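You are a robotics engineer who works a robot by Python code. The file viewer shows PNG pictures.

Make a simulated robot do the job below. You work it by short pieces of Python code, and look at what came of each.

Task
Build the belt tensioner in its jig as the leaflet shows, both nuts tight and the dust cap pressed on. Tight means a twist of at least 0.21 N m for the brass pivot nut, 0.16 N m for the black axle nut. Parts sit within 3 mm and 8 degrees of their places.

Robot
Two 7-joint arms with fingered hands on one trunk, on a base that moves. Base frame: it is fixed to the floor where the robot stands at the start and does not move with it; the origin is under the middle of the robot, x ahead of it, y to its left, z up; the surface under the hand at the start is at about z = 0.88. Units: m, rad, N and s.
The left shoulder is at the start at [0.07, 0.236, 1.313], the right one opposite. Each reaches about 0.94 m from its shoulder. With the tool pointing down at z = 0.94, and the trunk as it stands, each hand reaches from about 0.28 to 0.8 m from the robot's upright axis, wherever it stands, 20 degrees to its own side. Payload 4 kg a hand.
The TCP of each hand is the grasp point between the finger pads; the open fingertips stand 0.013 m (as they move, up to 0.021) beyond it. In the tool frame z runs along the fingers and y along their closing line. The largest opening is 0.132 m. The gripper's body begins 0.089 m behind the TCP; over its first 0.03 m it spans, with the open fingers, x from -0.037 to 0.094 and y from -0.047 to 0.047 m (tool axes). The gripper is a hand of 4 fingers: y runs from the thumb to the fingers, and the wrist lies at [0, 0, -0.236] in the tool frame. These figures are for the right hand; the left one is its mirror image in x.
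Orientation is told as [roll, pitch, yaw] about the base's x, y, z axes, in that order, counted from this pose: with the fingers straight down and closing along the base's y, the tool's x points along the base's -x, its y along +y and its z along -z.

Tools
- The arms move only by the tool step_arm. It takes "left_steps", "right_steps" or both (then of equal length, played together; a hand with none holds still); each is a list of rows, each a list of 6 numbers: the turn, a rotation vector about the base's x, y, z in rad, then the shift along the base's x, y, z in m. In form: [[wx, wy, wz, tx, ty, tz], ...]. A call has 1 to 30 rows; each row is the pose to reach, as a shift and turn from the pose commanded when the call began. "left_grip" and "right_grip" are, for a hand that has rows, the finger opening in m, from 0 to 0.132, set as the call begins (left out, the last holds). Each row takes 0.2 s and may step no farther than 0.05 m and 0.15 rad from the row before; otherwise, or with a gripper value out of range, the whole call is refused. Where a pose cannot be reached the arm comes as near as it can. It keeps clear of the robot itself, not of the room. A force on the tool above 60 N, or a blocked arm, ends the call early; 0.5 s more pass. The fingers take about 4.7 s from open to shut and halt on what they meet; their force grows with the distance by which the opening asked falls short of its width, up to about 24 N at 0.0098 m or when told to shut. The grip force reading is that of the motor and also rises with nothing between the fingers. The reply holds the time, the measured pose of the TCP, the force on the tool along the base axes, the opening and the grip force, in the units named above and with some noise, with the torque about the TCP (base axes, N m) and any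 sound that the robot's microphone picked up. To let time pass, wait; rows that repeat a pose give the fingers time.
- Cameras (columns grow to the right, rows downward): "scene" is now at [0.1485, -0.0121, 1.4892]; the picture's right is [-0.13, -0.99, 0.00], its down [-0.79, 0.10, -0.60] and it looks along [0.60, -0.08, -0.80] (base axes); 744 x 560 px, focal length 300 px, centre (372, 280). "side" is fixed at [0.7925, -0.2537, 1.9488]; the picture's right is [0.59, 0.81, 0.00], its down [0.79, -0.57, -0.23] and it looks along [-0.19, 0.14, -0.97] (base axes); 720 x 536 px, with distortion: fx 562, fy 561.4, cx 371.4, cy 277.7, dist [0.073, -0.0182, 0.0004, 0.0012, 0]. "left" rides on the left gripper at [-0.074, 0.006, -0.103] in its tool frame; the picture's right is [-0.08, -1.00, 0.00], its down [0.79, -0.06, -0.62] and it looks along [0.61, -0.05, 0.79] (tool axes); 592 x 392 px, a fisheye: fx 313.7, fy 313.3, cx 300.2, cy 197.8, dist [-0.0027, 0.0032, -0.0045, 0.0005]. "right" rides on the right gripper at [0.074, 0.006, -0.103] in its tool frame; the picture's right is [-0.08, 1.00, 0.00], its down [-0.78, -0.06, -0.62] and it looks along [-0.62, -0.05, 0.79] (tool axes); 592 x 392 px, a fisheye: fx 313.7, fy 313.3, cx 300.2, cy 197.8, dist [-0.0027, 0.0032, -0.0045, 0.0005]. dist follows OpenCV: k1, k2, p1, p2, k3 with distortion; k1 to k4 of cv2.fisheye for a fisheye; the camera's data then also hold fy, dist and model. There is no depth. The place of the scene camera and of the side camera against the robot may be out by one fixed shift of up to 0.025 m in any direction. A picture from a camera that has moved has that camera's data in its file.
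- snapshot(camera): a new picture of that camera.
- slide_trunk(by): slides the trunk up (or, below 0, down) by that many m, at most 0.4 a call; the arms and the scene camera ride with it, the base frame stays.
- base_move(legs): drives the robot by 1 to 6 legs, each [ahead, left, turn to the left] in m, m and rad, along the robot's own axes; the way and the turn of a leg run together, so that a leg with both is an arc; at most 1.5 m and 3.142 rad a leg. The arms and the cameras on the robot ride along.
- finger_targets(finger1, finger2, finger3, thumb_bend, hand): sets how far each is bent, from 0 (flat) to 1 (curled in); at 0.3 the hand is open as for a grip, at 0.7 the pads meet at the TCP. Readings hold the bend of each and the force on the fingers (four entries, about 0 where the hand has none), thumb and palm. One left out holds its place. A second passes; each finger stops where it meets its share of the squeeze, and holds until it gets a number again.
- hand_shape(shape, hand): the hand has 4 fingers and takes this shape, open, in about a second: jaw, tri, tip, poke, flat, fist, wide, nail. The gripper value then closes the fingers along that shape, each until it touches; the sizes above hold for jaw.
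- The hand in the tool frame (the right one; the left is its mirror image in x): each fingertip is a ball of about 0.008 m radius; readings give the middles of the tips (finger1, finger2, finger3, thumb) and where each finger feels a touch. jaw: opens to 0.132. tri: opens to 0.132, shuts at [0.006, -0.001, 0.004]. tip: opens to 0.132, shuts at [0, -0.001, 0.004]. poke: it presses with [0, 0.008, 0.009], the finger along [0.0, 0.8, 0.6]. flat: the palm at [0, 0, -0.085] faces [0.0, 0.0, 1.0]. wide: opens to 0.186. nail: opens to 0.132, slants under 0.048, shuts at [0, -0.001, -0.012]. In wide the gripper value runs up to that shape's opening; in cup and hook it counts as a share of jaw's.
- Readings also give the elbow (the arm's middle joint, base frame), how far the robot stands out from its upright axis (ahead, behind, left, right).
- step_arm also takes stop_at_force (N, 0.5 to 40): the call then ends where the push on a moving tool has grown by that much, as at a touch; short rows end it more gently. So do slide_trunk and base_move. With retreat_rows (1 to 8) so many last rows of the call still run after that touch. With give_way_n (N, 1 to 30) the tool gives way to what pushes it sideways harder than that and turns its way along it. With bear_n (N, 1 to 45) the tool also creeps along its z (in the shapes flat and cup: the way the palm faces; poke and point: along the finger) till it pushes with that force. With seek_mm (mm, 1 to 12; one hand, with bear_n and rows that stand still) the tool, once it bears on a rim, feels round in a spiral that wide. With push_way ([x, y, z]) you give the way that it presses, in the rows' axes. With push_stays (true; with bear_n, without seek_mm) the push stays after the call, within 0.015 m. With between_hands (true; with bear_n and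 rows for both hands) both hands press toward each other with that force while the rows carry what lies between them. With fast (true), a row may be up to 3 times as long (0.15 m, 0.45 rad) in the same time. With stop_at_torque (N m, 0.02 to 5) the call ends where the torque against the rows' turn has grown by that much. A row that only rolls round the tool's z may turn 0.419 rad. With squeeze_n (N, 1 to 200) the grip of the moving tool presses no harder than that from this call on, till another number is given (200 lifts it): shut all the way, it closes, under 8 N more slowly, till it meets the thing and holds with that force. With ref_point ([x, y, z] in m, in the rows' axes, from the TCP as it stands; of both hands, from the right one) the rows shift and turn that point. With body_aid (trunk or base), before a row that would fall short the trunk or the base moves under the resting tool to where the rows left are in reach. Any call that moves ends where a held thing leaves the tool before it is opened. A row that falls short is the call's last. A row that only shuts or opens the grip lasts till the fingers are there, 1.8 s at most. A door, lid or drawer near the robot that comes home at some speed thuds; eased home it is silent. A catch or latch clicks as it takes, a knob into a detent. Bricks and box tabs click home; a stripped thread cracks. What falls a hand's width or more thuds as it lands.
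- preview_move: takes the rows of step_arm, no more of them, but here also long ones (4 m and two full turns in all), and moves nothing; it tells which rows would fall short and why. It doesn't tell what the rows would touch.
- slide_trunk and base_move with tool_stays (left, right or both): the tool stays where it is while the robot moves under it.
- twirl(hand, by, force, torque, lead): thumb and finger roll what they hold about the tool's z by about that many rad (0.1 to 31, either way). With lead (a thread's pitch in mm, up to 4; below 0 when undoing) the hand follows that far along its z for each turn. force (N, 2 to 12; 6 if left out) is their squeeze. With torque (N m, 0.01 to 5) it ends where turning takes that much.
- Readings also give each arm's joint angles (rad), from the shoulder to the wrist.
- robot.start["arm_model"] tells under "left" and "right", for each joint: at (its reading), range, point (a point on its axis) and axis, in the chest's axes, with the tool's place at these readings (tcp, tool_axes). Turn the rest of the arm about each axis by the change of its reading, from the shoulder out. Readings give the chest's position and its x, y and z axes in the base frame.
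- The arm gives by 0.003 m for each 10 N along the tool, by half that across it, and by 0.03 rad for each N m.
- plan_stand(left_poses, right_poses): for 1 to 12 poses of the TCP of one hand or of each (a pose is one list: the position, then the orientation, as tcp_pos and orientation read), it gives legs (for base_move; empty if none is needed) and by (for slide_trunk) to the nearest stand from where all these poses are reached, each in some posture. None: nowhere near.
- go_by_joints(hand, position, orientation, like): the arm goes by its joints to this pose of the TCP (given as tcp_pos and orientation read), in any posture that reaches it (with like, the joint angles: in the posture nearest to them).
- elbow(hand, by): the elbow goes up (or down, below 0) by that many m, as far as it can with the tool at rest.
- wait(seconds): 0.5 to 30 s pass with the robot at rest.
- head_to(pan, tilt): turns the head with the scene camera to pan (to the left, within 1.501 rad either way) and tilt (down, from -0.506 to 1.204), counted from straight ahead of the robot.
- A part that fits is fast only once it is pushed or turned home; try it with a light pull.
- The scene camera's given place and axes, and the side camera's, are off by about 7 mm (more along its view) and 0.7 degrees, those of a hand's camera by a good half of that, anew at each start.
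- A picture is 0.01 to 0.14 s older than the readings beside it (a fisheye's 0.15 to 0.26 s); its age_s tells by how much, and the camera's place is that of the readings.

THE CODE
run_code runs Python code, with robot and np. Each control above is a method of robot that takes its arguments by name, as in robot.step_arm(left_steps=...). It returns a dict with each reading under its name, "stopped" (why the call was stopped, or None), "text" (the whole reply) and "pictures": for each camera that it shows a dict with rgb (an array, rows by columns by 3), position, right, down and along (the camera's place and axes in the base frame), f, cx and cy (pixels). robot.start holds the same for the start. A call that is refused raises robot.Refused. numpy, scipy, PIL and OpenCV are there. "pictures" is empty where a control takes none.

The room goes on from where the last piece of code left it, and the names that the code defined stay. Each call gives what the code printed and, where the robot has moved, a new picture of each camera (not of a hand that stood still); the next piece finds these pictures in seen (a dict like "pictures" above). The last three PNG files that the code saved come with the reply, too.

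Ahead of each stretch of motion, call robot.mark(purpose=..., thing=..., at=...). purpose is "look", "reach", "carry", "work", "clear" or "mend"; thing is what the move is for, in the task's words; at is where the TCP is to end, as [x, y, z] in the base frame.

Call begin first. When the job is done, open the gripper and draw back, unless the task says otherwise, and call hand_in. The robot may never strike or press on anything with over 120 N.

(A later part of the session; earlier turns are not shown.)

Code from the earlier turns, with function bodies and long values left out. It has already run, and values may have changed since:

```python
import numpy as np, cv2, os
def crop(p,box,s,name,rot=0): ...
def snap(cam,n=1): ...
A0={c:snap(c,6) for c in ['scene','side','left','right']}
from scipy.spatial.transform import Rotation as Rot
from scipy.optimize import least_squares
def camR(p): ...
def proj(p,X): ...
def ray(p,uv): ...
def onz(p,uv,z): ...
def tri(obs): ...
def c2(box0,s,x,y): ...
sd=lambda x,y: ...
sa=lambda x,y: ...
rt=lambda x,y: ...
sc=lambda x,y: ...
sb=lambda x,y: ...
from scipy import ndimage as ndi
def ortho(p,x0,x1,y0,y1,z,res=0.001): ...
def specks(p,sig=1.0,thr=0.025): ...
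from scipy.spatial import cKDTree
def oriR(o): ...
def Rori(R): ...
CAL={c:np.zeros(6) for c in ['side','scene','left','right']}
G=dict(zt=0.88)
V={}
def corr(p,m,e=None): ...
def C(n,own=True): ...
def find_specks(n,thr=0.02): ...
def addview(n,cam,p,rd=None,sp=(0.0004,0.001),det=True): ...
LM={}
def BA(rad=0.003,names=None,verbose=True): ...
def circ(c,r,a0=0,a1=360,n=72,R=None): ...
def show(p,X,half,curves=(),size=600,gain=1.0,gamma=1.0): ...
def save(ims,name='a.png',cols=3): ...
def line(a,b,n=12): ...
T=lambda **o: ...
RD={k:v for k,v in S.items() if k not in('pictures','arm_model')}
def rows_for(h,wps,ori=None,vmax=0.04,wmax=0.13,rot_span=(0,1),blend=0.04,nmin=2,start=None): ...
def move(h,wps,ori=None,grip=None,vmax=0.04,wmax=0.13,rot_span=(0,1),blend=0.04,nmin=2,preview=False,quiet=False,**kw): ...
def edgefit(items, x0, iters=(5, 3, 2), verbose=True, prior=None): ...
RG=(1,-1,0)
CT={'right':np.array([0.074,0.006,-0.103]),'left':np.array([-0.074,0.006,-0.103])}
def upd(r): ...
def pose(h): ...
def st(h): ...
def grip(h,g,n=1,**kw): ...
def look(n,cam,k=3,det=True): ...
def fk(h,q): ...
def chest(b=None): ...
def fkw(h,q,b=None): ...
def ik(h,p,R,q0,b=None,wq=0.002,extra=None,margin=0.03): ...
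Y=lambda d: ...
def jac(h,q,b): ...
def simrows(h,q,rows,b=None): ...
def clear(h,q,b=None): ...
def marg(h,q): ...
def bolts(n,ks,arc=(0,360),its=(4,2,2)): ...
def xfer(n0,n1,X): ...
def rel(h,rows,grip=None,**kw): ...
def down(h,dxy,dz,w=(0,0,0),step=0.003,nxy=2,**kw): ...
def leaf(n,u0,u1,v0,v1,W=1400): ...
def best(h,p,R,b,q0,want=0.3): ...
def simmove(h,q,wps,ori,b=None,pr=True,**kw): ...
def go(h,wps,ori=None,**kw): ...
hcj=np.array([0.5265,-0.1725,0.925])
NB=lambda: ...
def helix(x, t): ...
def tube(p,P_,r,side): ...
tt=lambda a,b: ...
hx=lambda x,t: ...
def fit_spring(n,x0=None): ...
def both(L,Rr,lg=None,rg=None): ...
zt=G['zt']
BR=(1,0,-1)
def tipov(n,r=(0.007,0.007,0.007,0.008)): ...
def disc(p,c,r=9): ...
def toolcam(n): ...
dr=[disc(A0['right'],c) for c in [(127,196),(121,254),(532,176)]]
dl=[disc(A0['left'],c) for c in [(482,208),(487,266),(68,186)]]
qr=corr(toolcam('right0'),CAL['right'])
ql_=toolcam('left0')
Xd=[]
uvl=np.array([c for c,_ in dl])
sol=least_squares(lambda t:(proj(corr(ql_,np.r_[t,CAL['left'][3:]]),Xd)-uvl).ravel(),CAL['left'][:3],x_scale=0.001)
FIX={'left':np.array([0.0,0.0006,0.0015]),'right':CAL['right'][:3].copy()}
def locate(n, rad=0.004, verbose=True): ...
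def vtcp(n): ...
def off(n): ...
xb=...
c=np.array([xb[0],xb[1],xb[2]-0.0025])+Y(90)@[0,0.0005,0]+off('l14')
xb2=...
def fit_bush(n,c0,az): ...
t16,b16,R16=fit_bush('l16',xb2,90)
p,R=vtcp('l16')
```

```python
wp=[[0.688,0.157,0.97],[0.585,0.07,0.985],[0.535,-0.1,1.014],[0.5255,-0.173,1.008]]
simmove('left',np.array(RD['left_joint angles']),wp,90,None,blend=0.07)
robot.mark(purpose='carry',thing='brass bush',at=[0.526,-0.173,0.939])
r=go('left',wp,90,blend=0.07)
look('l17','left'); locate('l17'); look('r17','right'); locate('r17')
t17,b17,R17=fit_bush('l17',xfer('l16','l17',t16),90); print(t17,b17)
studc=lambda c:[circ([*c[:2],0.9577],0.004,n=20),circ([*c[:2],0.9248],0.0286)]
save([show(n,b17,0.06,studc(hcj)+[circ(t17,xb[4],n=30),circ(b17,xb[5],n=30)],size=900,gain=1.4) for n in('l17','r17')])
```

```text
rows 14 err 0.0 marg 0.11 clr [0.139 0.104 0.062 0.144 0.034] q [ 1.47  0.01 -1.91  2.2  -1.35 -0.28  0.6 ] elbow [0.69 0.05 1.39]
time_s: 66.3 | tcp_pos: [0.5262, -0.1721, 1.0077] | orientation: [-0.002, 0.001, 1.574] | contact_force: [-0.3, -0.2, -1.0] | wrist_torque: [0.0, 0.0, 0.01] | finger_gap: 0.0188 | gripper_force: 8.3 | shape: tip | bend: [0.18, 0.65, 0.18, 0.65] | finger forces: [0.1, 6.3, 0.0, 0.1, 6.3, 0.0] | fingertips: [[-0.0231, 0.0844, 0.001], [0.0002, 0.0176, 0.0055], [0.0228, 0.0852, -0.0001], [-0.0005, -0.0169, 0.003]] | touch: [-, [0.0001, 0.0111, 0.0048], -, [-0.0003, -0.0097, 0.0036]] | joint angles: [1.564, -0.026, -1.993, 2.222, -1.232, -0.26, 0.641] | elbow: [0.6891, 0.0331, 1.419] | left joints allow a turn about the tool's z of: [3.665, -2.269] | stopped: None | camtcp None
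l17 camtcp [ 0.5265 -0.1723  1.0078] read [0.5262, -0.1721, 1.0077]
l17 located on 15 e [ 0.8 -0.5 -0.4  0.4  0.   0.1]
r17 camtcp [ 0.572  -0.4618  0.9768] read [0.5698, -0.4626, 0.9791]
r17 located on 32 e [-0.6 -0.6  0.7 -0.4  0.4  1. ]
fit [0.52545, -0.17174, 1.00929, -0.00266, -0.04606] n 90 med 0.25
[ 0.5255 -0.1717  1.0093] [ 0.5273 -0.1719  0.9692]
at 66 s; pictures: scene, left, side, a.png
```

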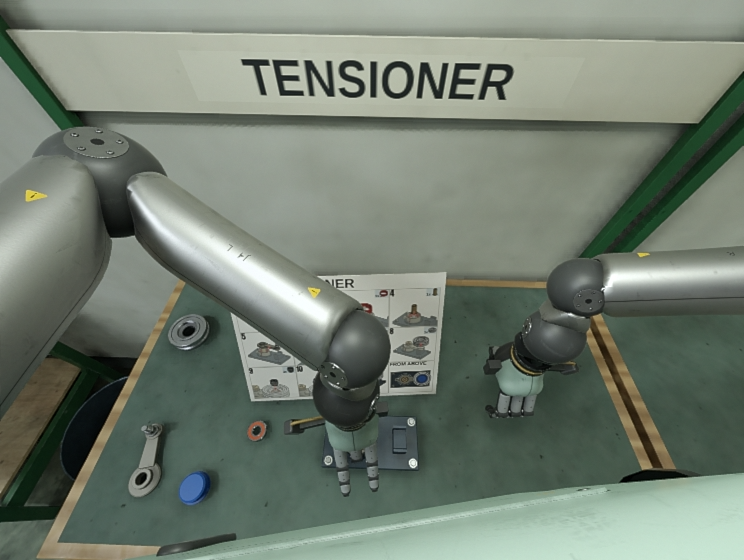

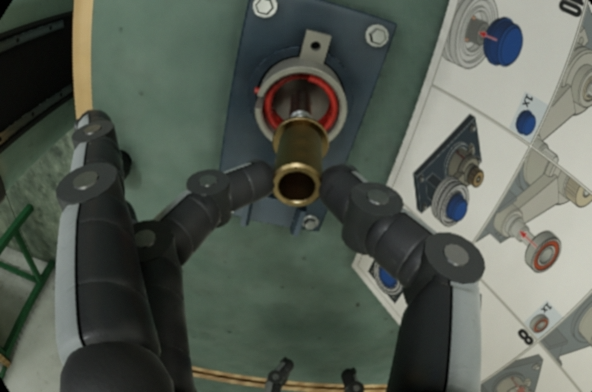

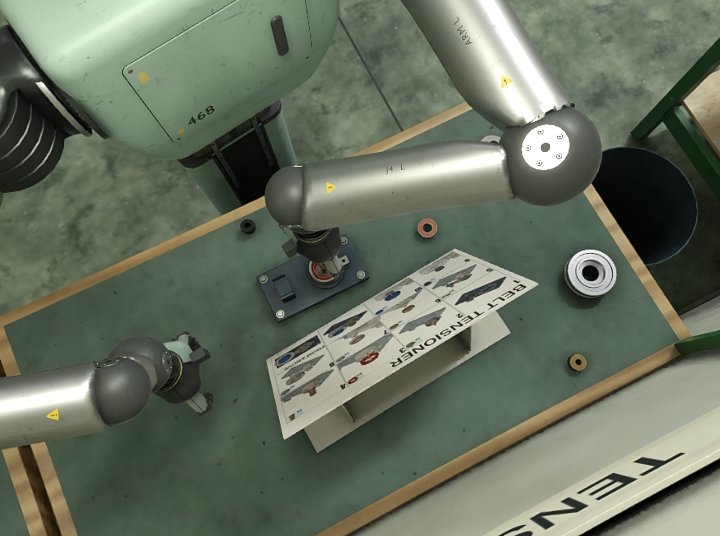

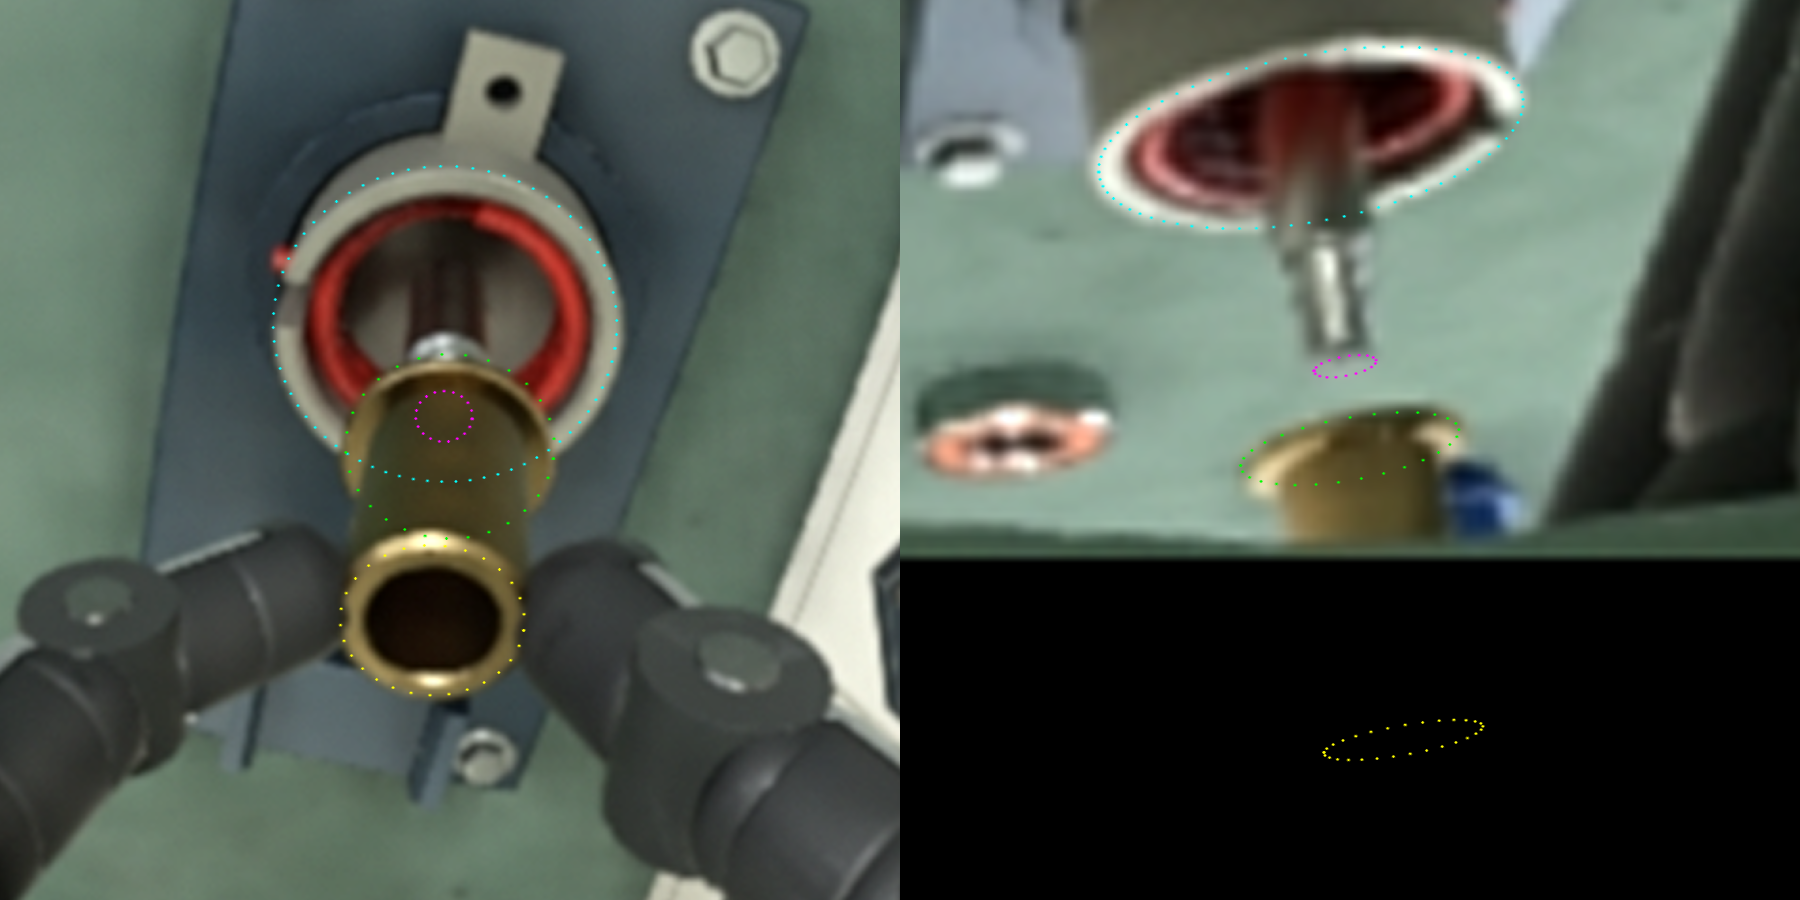

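```python
h17=edgefit([('l17',lambda x:circ([*x,0.9248],0.0286,-45,50,25),-1),('l17',lambda x:circ([*x,0.9248],0.0286,185,225,15),-1),('l17',lambda x:circ([*x,0.9248],0.0286,125,158,10),-1),('l17',lambda x:circ([*x,0.9248],0.0253,20,155,30),-1,RG)],hcj[:2],iters=(3,2,2))
d=h17-b17[:2]; print(d)
p,R=vtcp('l17')
zs=np.r_[-0.002,-0.005,-0.008,np.arange(-0.011,-0.035,-0.003),np.arange(-0.036,-0.066,-0.005),-0.065,-0.068,-0.071,-0.073]
u=np.minimum(1,np.arange(1,len(zs)+1)/2)[:,None]
r=rel('left',np.c_[u*[0.002,0.04,0],u*d,zs],stop_at_force=2,ref_point=(b17-p).tolist())
look('l18','left'); locate('l18'); look('r18','right'); locate('r18')
print(xfer('l17','l18',[t17,b17]))
save([show(n,hcj,0.06,studc(h17),size=900,gain=1.4) for n in('l18','r18')])
```

```text
fit [0.52752, -0.17472] n 62 med 0.53
[ 0.0002 -0.0029]
time_s: 70.2 | tcp_pos: [0.5261, -0.1758, 0.9609] | orientation: [0.033, 0.004, 1.581] | contact_force: [-1.3, 1.2, -0.9] | wrist_torque: [0.01, 0.0, 0.01] | finger_gap: 0.0183 | gripper_force: 8.1 | shape: tip | bend: [0.15, 0.65, 0.15, 0.65] | finger forces: [0.0, 6.9, 0.1, 0.0, 6.5, 0.1] | fingertips: [[-0.0231, 0.0875, -0.0003], [0.0, 0.0158, 0.0046], [0.0232, 0.088, -0.0007], [0.0001, -0.0183, 0.0029]] | touch: [-, [0.0001, 0.0101, 0.0032], -, [0.0003, -0.0108, 0.0032]] | joint angles: [1.463, -0.016, -2.072, 2.103, -1.164, -0.316, 0.513] | elbow: [0.6849, 0.0413, 1.381] | left joints allow a turn about the tool's z of: [3.665, -2.443] | stopped in row 17 (left hand): the force on the tool changed by as much as was asked; the commanded pose now lies on the row's line, as far along as the tool got | stopped: stopped in row 17 (left hand): the force on the tool changed by as much as was asked; the commanded pose now lies on the row's line, as far along as the tool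 got | camtcp None
l18 camtcp [ 0.5272 -0.1757  0.9618] read [0.5261, -0.1758, 0.9609]
l18 located on 1 e [0. 0. 0. 0. 0. 0.]
r18 camtcp [ 0.572  -0.4617  0.9768] read [0.5697, -0.4625, 0.9791]
r18 located on 29 e [-0.6 -0.7  0.6 -0.1  0.2  1.2]
[[ 0.5254 -0.1746  0.9637]
 [ 0.5258 -0.1749  0.9237]]
at 70 s; pictures: scene, left, side, a.png
```

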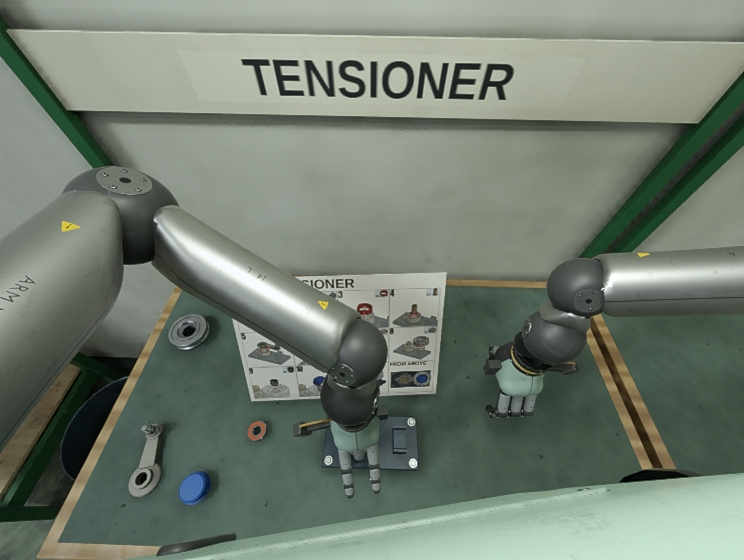

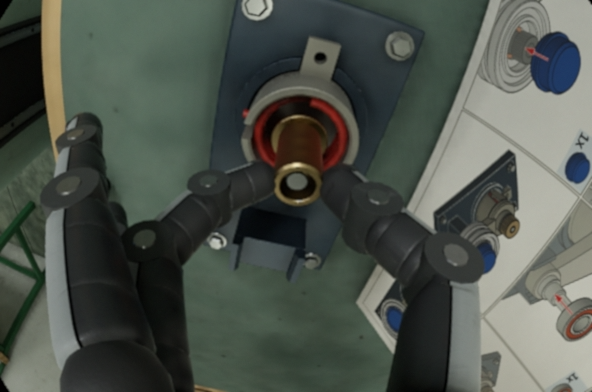

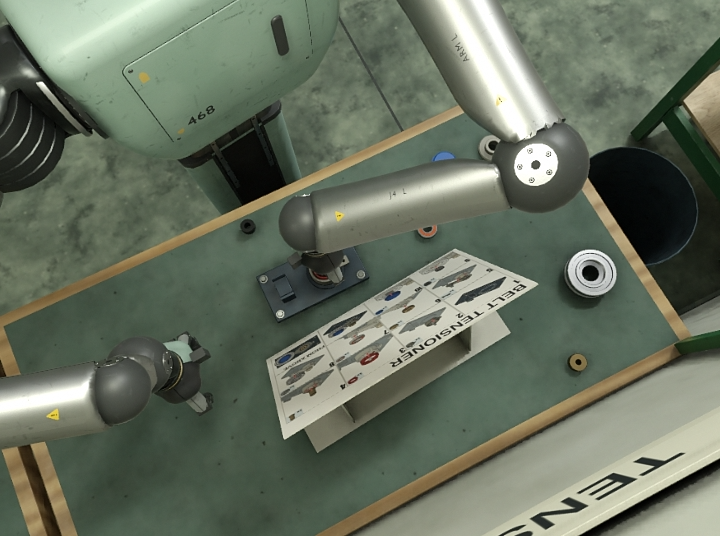

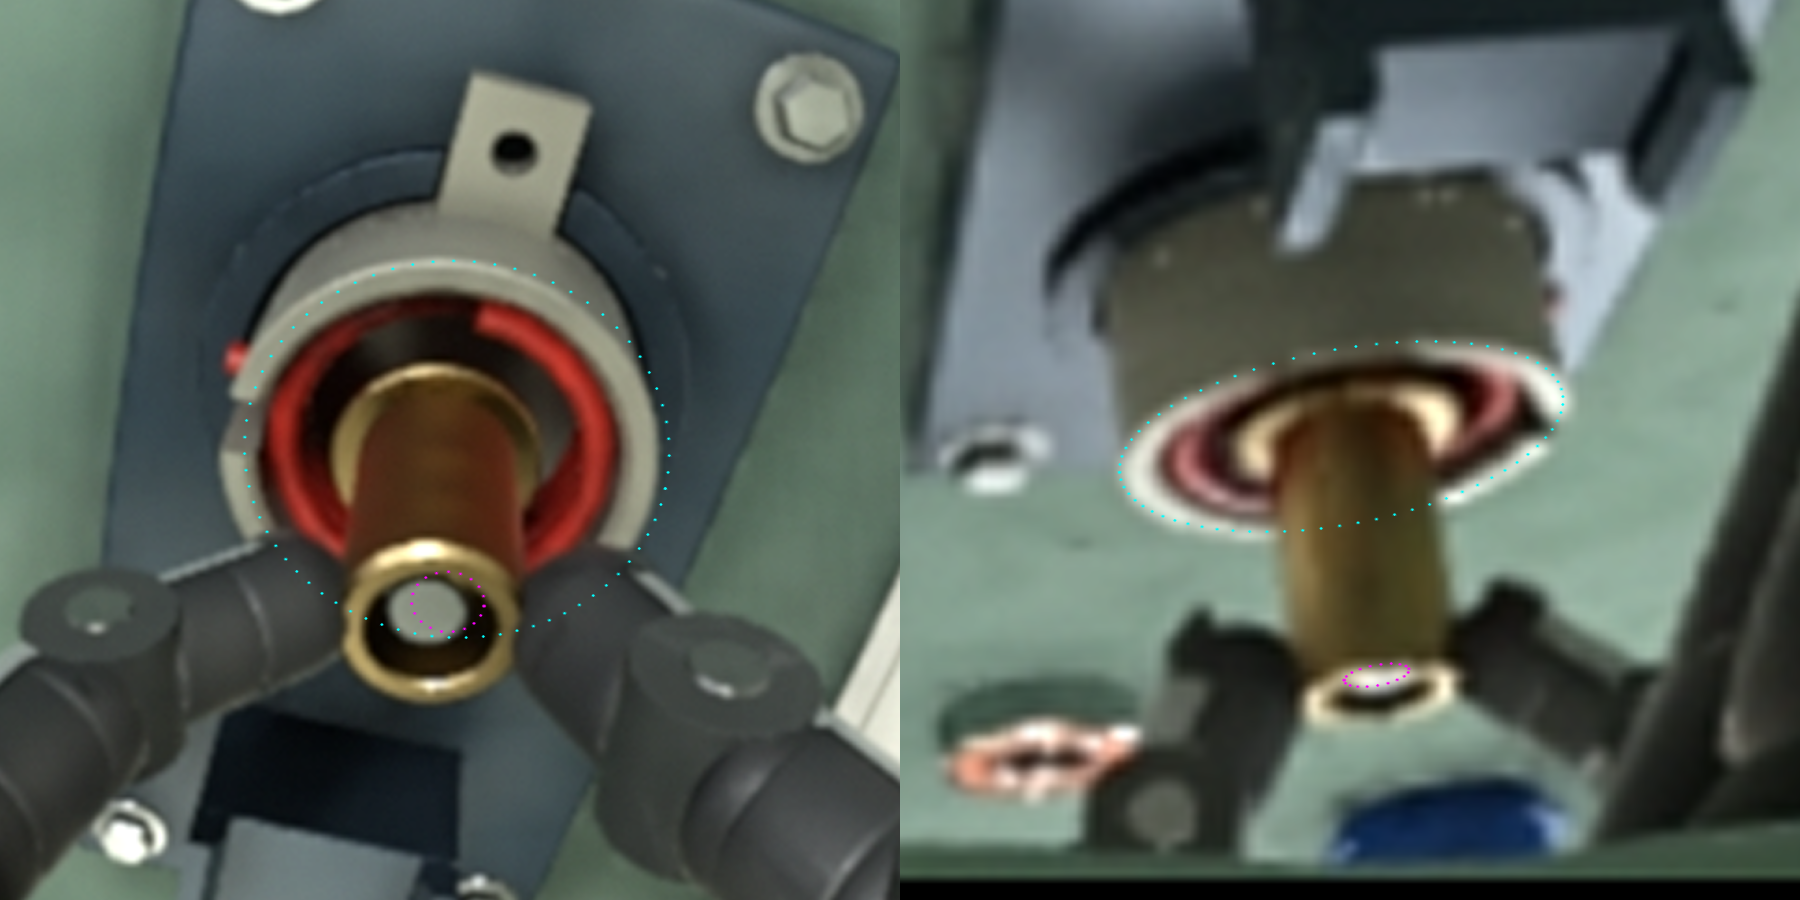

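```python
r=down('left',(0,0.0003),-0.028,step=0.004,stop_at_force=3.5)
look('l19','left'); bolts('l19',['bFL'],its=(6,3,2)); locate('l19'); look('r19','right'); locate('r19')
print(xfer('l17','l19',[t17,b17]))
save([show(n,hcj,0.06,studc(h17),size=900,gain=1.4) for n in('l19','r19')])
```

```text
time_s: 72.0 | tcp_pos: [0.5266, -0.175, 0.9431] | orientation: [0.033, 0.004, 1.581] | contact_force: [-1.1, 1.4, -0.1] | wrist_torque: [0.0, 0.01, -0.03] | finger_gap: 0.0181 | gripper_force: 7.3 | shape: tip | bend: [0.15, 0.65, 0.15, 0.65] | finger forces: [0.1, 7.6, 0.0, 0.1, 6.5, 0.0] | fingertips: [[-0.0231, 0.0875, -0.0003], [0.0, 0.0158, 0.0046], [0.0232, 0.088, -0.0007], [-0.0001, -0.0173, 0.0031]] | touch: [-, [-0.0002, 0.011, 0.0039], -, [0.0001, -0.0101, 0.0039]] | joint angles: [1.428, -0.016, -2.101, 2.065, -1.14, -0.344, 0.476] | elbow: [0.6858, 0.039, 1.371] | left joints allow a turn about the tool's z of: [3.665, -2.618] | stopped in row 6 (left hand): the force on the tool changed by as much as was asked; the commanded pose now lies on the row's line, as far along as the tool got | stopped: stopped in row 6 (left hand): the force on the tool changed by as much as was asked; the commanded pose now lies on the row's line, as far along as the tool got | camtcp None
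l19 camtcp [ 0.5283 -0.1757  0.9431] read [0.5266, -0.175, 0.9431]
l19 bFL [-0.2 -1.1]
l19 located on 10 e [ 0.7  0.9 -1.4  0.7  0.1 -0.5]
r19 camtcp [ 0.5719 -0.4616  0.9768] read [0.5696, -0.4625, 0.9791]
r19 located on 29 e [-0.4 -0.9  0.6 -0.2  0.8  0.7]
[[ 0.5274 -0.1737  0.9436]
 [ 0.5279 -0.1739  0.9035]]
at 72 s; pictures: scene, left, side, a.png
```

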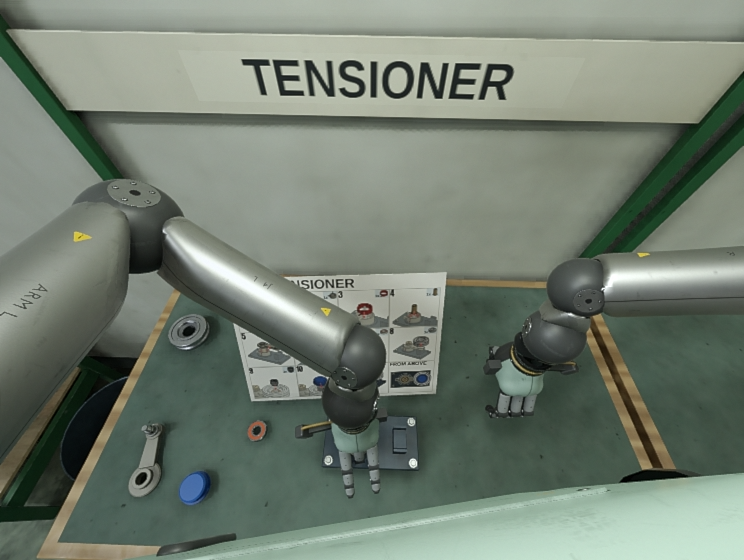

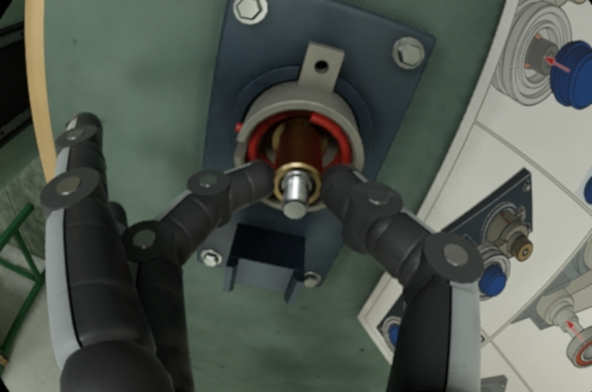

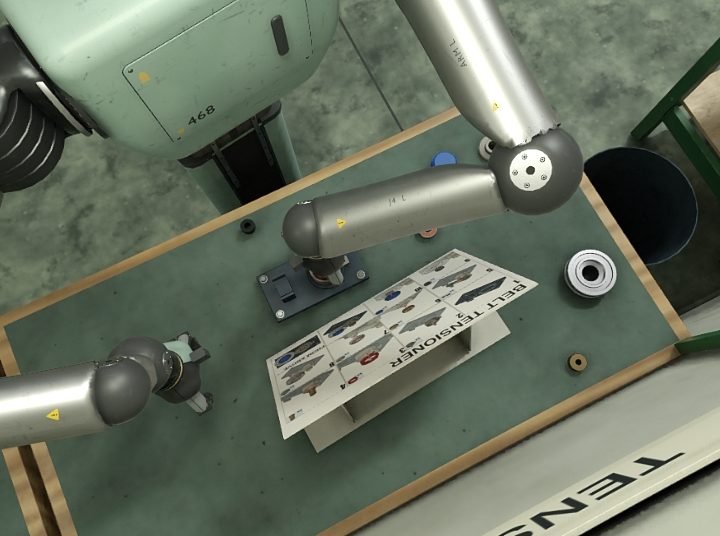

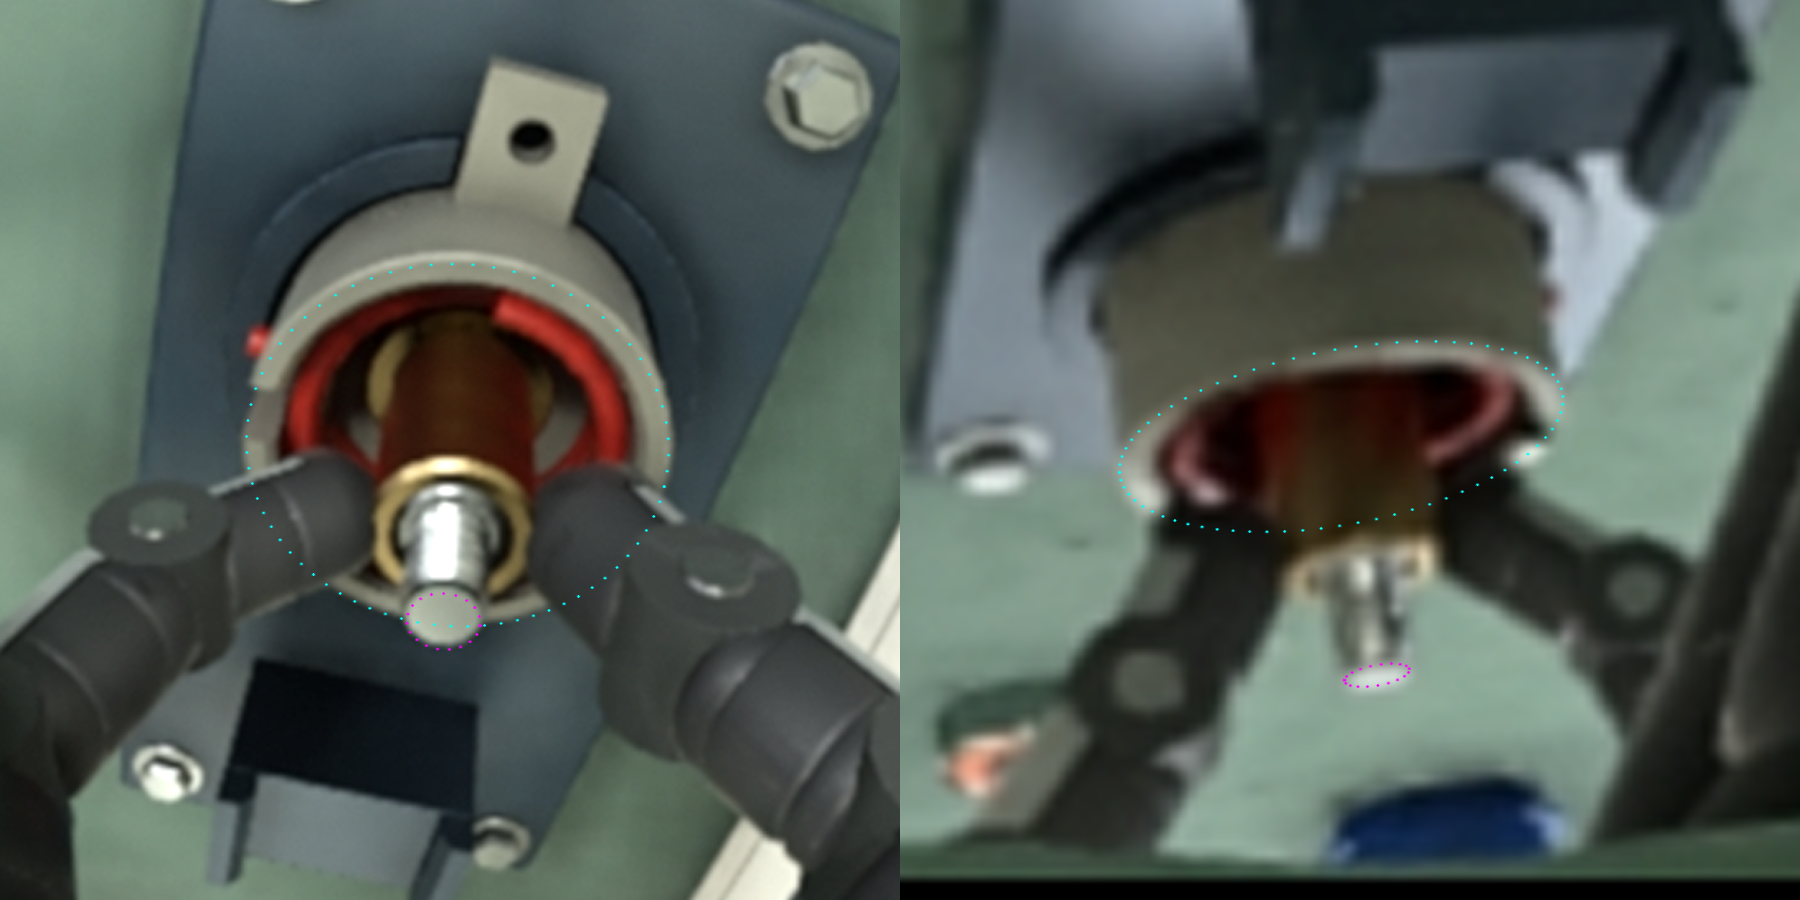

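```python
robot.mark(purpose='clear',thing='brass bush',at=[0.527,-0.17,0.99])
r=grip('left',0.044)
look('l20','left'); bolts('l20',['bFL'],its=(6,3,2)); locate('l20')
hh=edgefit([('l20',lambda x:circ(x,0.0286,-75,50,35),-1),('l20',lambda x:circ(x,0.0286,185,250,25),-1),('l20',lambda x:circ(x,0.0286,125,158,10),-1)],[*h17,0.9248],iters=(4,2,2))
bt=edgefit([('l20',lambda x:circ(x,xb[3],-20,200,35),1)],[*hh[:2],0.942],iters=(3,2,2),prior=[0.0005,0.0005,1])
save(show('l20',hcj,0.05,studc(hh)+[circ(bt,xb[3],n=30)],size=900,gain=1.4),'a.png')
hub=LM['hub']; ax=T(side0=sa(629,300),scene0=sb(251,822),right0=(1383/2.5,358/2.5))[0]; print(hub,ax)
mid=(hub+ax)/2; mid[2]=0.89
save([show(n,mid,0.075,size=600,gain=1.2) for n in('l4','l8','side6','scene4','scene8','right0')],'b.png')
```

```text
time_s: 73.7 | tcp_pos: [0.5278, -0.1762, 0.943] | orientation: [0.033, 0.004, 1.581] | contact_force: [0.1, 0.4, 0.1] | mean force: [-0.25, 0.46, 0.18] | wrist_torque: [-0.01, 0.01, -0.01] | finger_gap: 0.0442 | gripper_force: 0.1 | shape: tip | bend: [0.01, 0.57, 0.04, 0.57] | finger forces: [0.1, 0.0, 0.1, 0.1, 0.1, 0.0] | fingertips: [[-0.0236, 0.1022, -0.0116], [-0.0003, 0.0301, 0.0049], [0.0227, 0.0979, -0.0084], [-0.0001, -0.0312, 0.0044]] | joint angles: [1.426, -0.019, -2.101, 2.061, -1.14, -0.346, 0.475] | elbow: [0.6849, 0.0413, 1.3686] | left joints allow a turn about the tool's z of: [3.665, -2.618] | stopped: None | camtcp None
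l20 camtcp [ 0.5276 -0.1753  0.9432] read [0.5278, -0.1762, 0.943]
l20 bFL [-0.7 -0.2]
l20 located on 12 e [ 1.4 -0.2 -2.1  0.9 -0.2  1.3]
fit [0.52705, -0.17238, 0.92651] n 53 med 0.2
fit [0.52707, -0.16944, 0.94656] n 35 med 0.51
[0.5147 0.2495 0.8978] [0.5989 0.2531 0.9241]
at 74 s; pictures: scene, left, side, a.png, b.png
```

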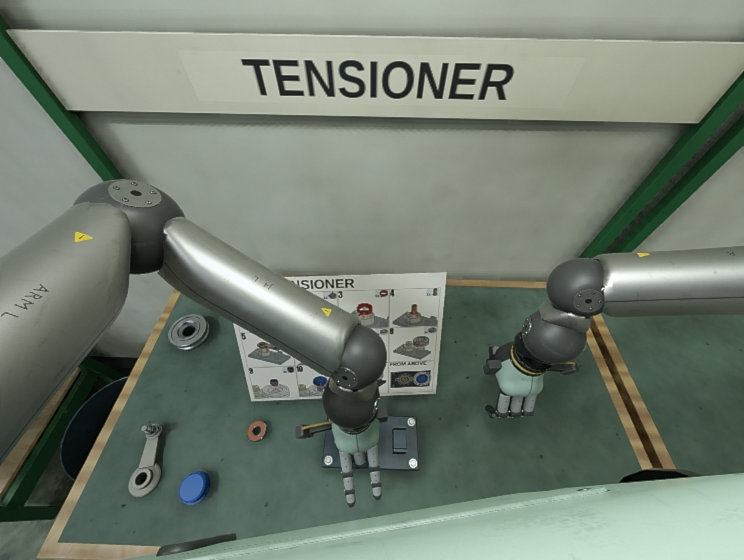

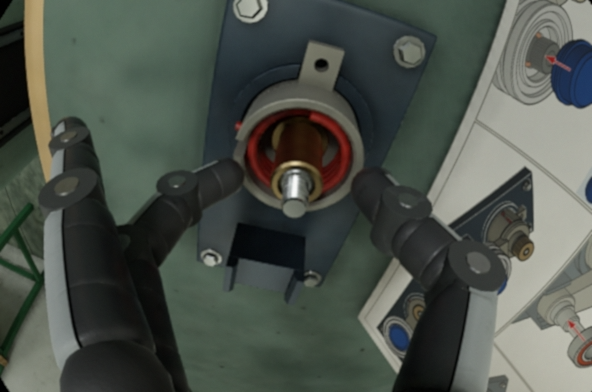

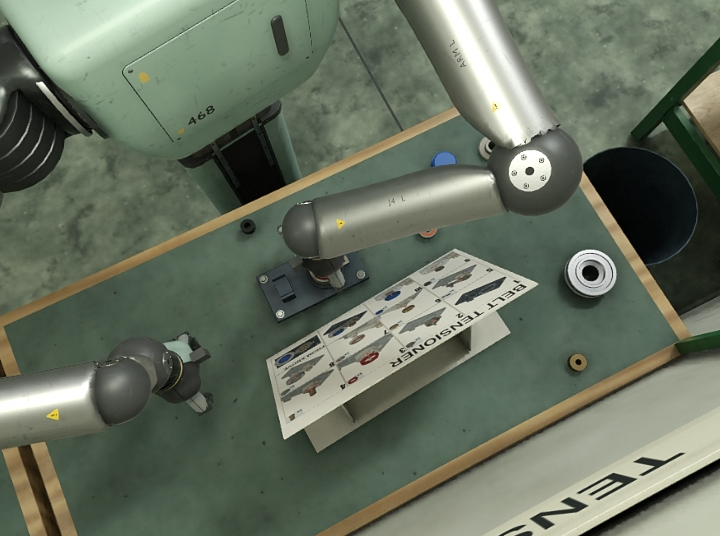

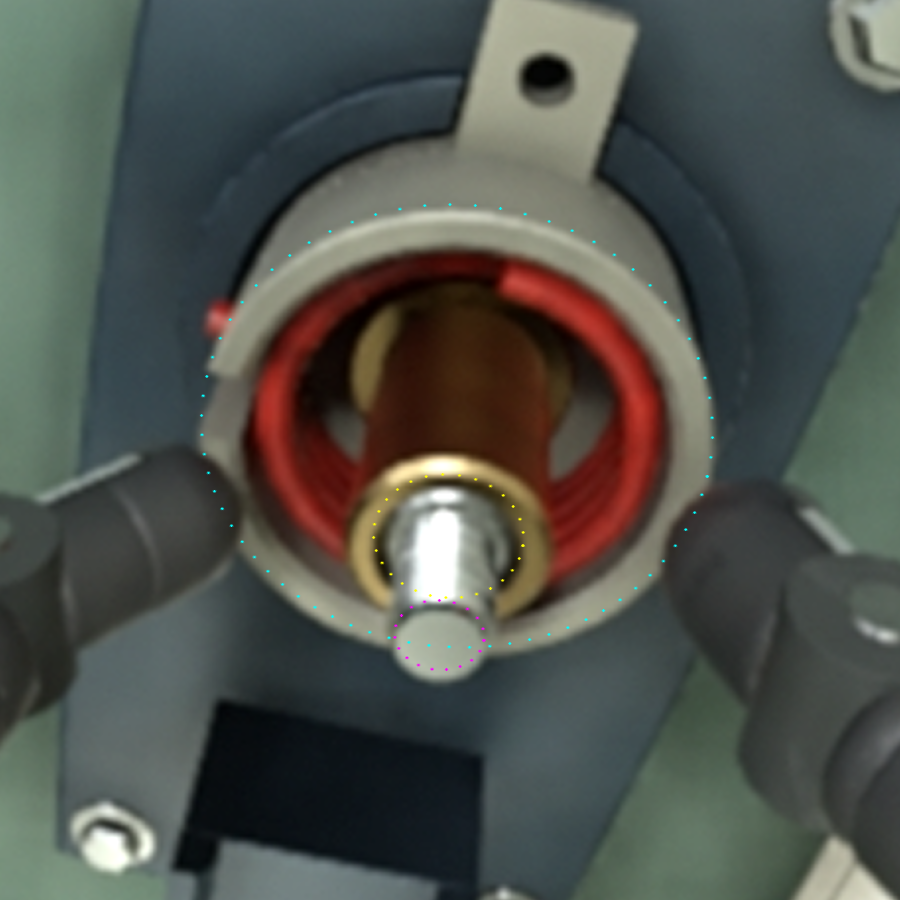

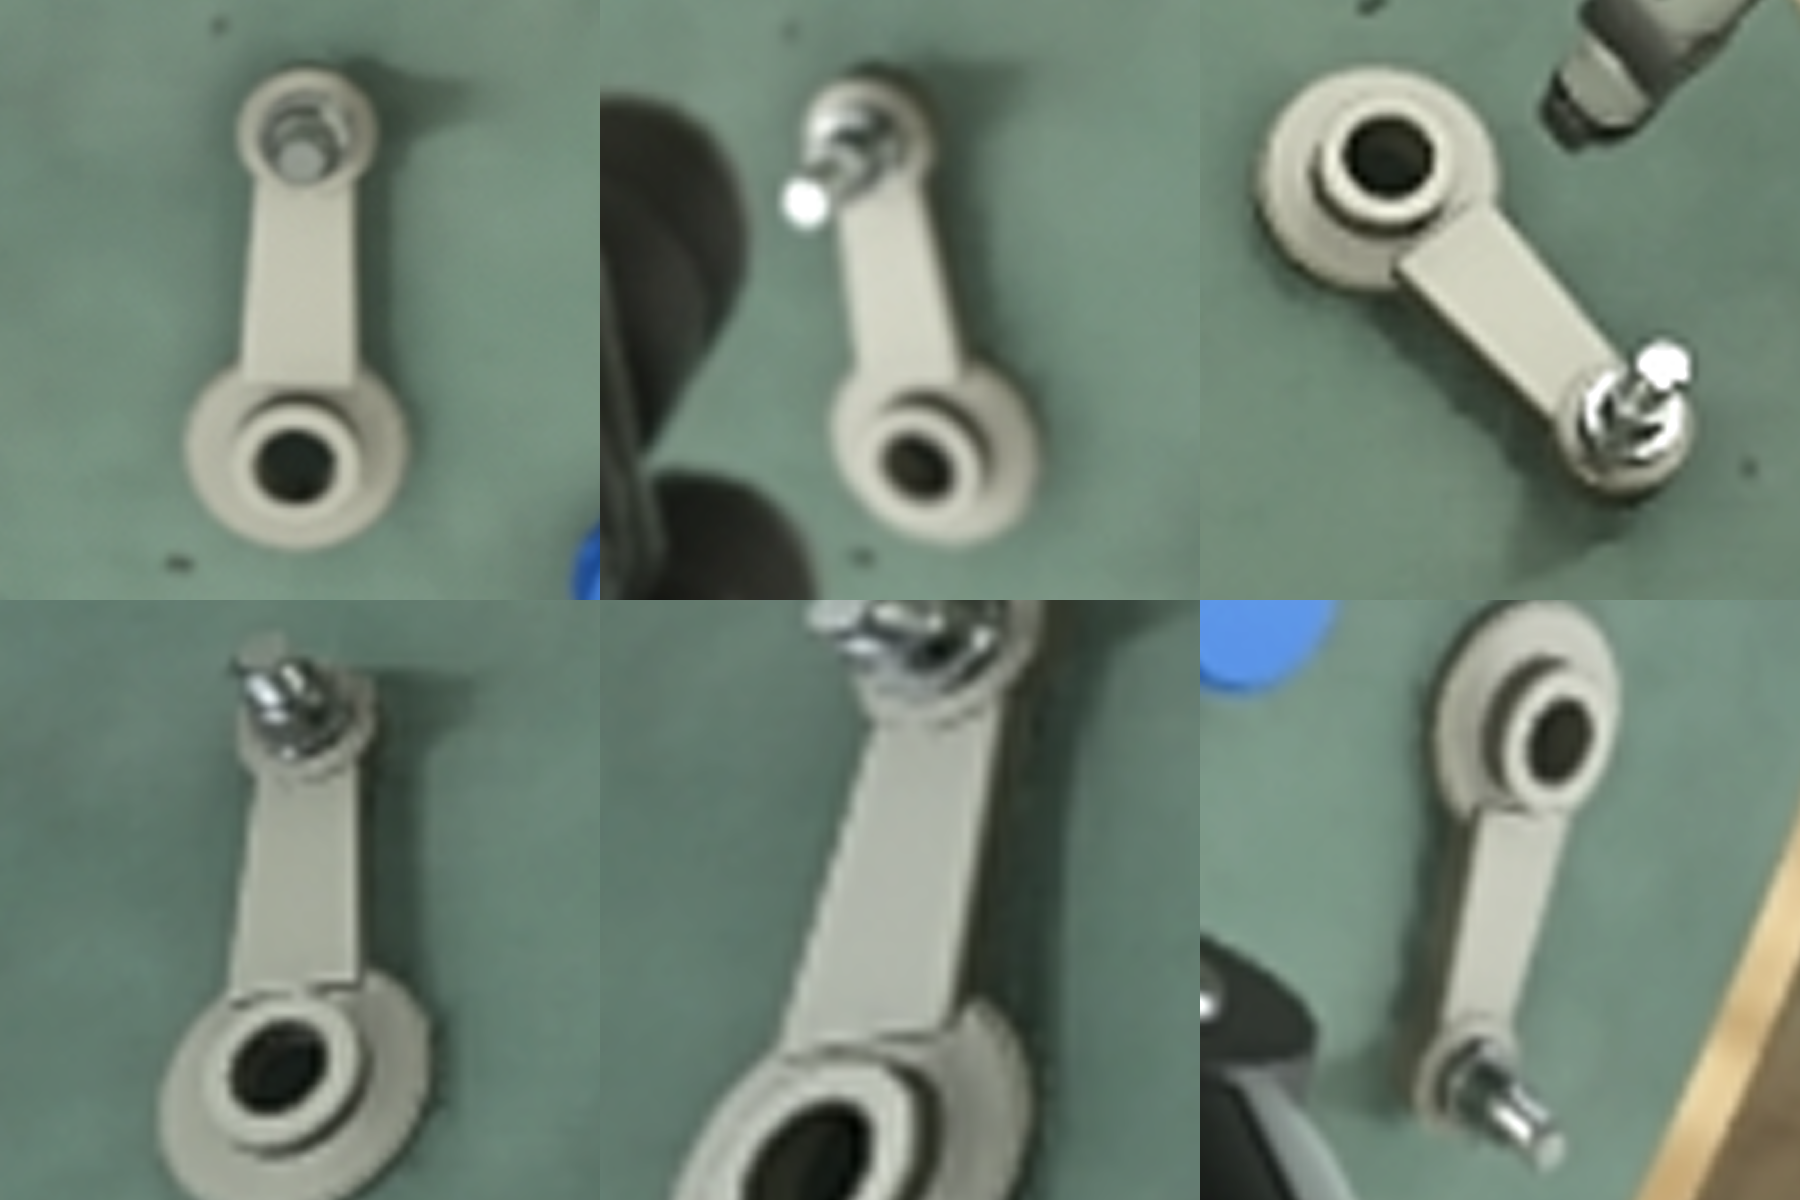

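```python
ua=(ax-hub)*[1,1,0]; La=np.linalg.norm(ua); ua/=La; aza=np.degrees(np.arctan2(ua[1],ua[0])); print(La,aza)
g=hub+0.046*ua
wp=[[0.5275,-0.175,1.0],[0.59,0.06,0.985],[g[0]-0.001,g[1]-0.03,0.965],[g[0]-0.001,g[1],0.94]]
simmove('left',np.array(RD['left_joint angles']),wp,aza+180,None,blend=0.035,rot_span=(0.12,0.9))
robot.mark(purpose='reach',thing='lever arm',at=[g[0],g[1],0.896])
r=go('left',wp,aza+180,blend=0.035,rot_span=(0.12,0.9))
look('l21','left'); locate('l21'); look('r21','right'); locate('r21'); look('side21','side')
save([show('l21',mid,0.07,[circ(hub,0.011),circ(ax,0.004,n=20)],size=1200,gain=1.1)]); print(show.last)
save([show(n,hcj,0.06,studc(hcj),size=700,gain=1.2) for n in('side21','r21')],'b.png')
```

```text
0.08429687835162036 2.473269058955919
 rows 19 err 0.0 marg 0.16 clr [0.185 0.166 0.097 0.145 0.056] q [ 1.61  1.5  -2.33  2.15 -0.94 -0.36  0.58] elbow [0.39 0.42 1.42]
time_s: 78.6 | tcp_pos: [0.5583, 0.2524, 0.9403] | orientation: [0.0, -0.002, -3.103] | contact_force: [0.0, 0.0, 0.4] | wrist_torque: [-0.03, -0.02, -0.01] | finger_gap: 0.0443 | gripper_force: 0.1 | shape: tip | bend: [0.02, 0.57, 0.01, 0.57] | finger forces: [0.0, 0.0, 0.0, 0.0, 0.0, 0.1] | fingertips: [[-0.0234, 0.1009, -0.011], [-0.0003, 0.0301, 0.0049], [0.0231, 0.1016, -0.0125], [0.0, -0.0325, 0.0039]] | joint angles: [1.419, 1.508, -2.121, 2.157, -0.965, -0.374, 0.572] | elbow: [0.39, 0.4177, 1.4137] | left joints allow a turn about the tool's z of: [3.491, -2.443] | stopped: None | camtcp None
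l21 camtcp [0.5596 0.2514 0.94  ] read [0.5583, 0.2524, 0.9403]
l21 located on 12 e [ 0.7  3.6 -1.3  0.9  1.9  0.7]
r21 camtcp [ 0.5699 -0.4619  0.9775] read [0.5699, -0.4612, 0.98]
r21 located on 26 e [ 1.8  0.9  0.6 -0.2 -0.  -0.2]
(array([162.1626,  -5.0375]), np.float64(4.532692283833676))
at 79 s; pictures: scene, left, side, a.png, b.png
```

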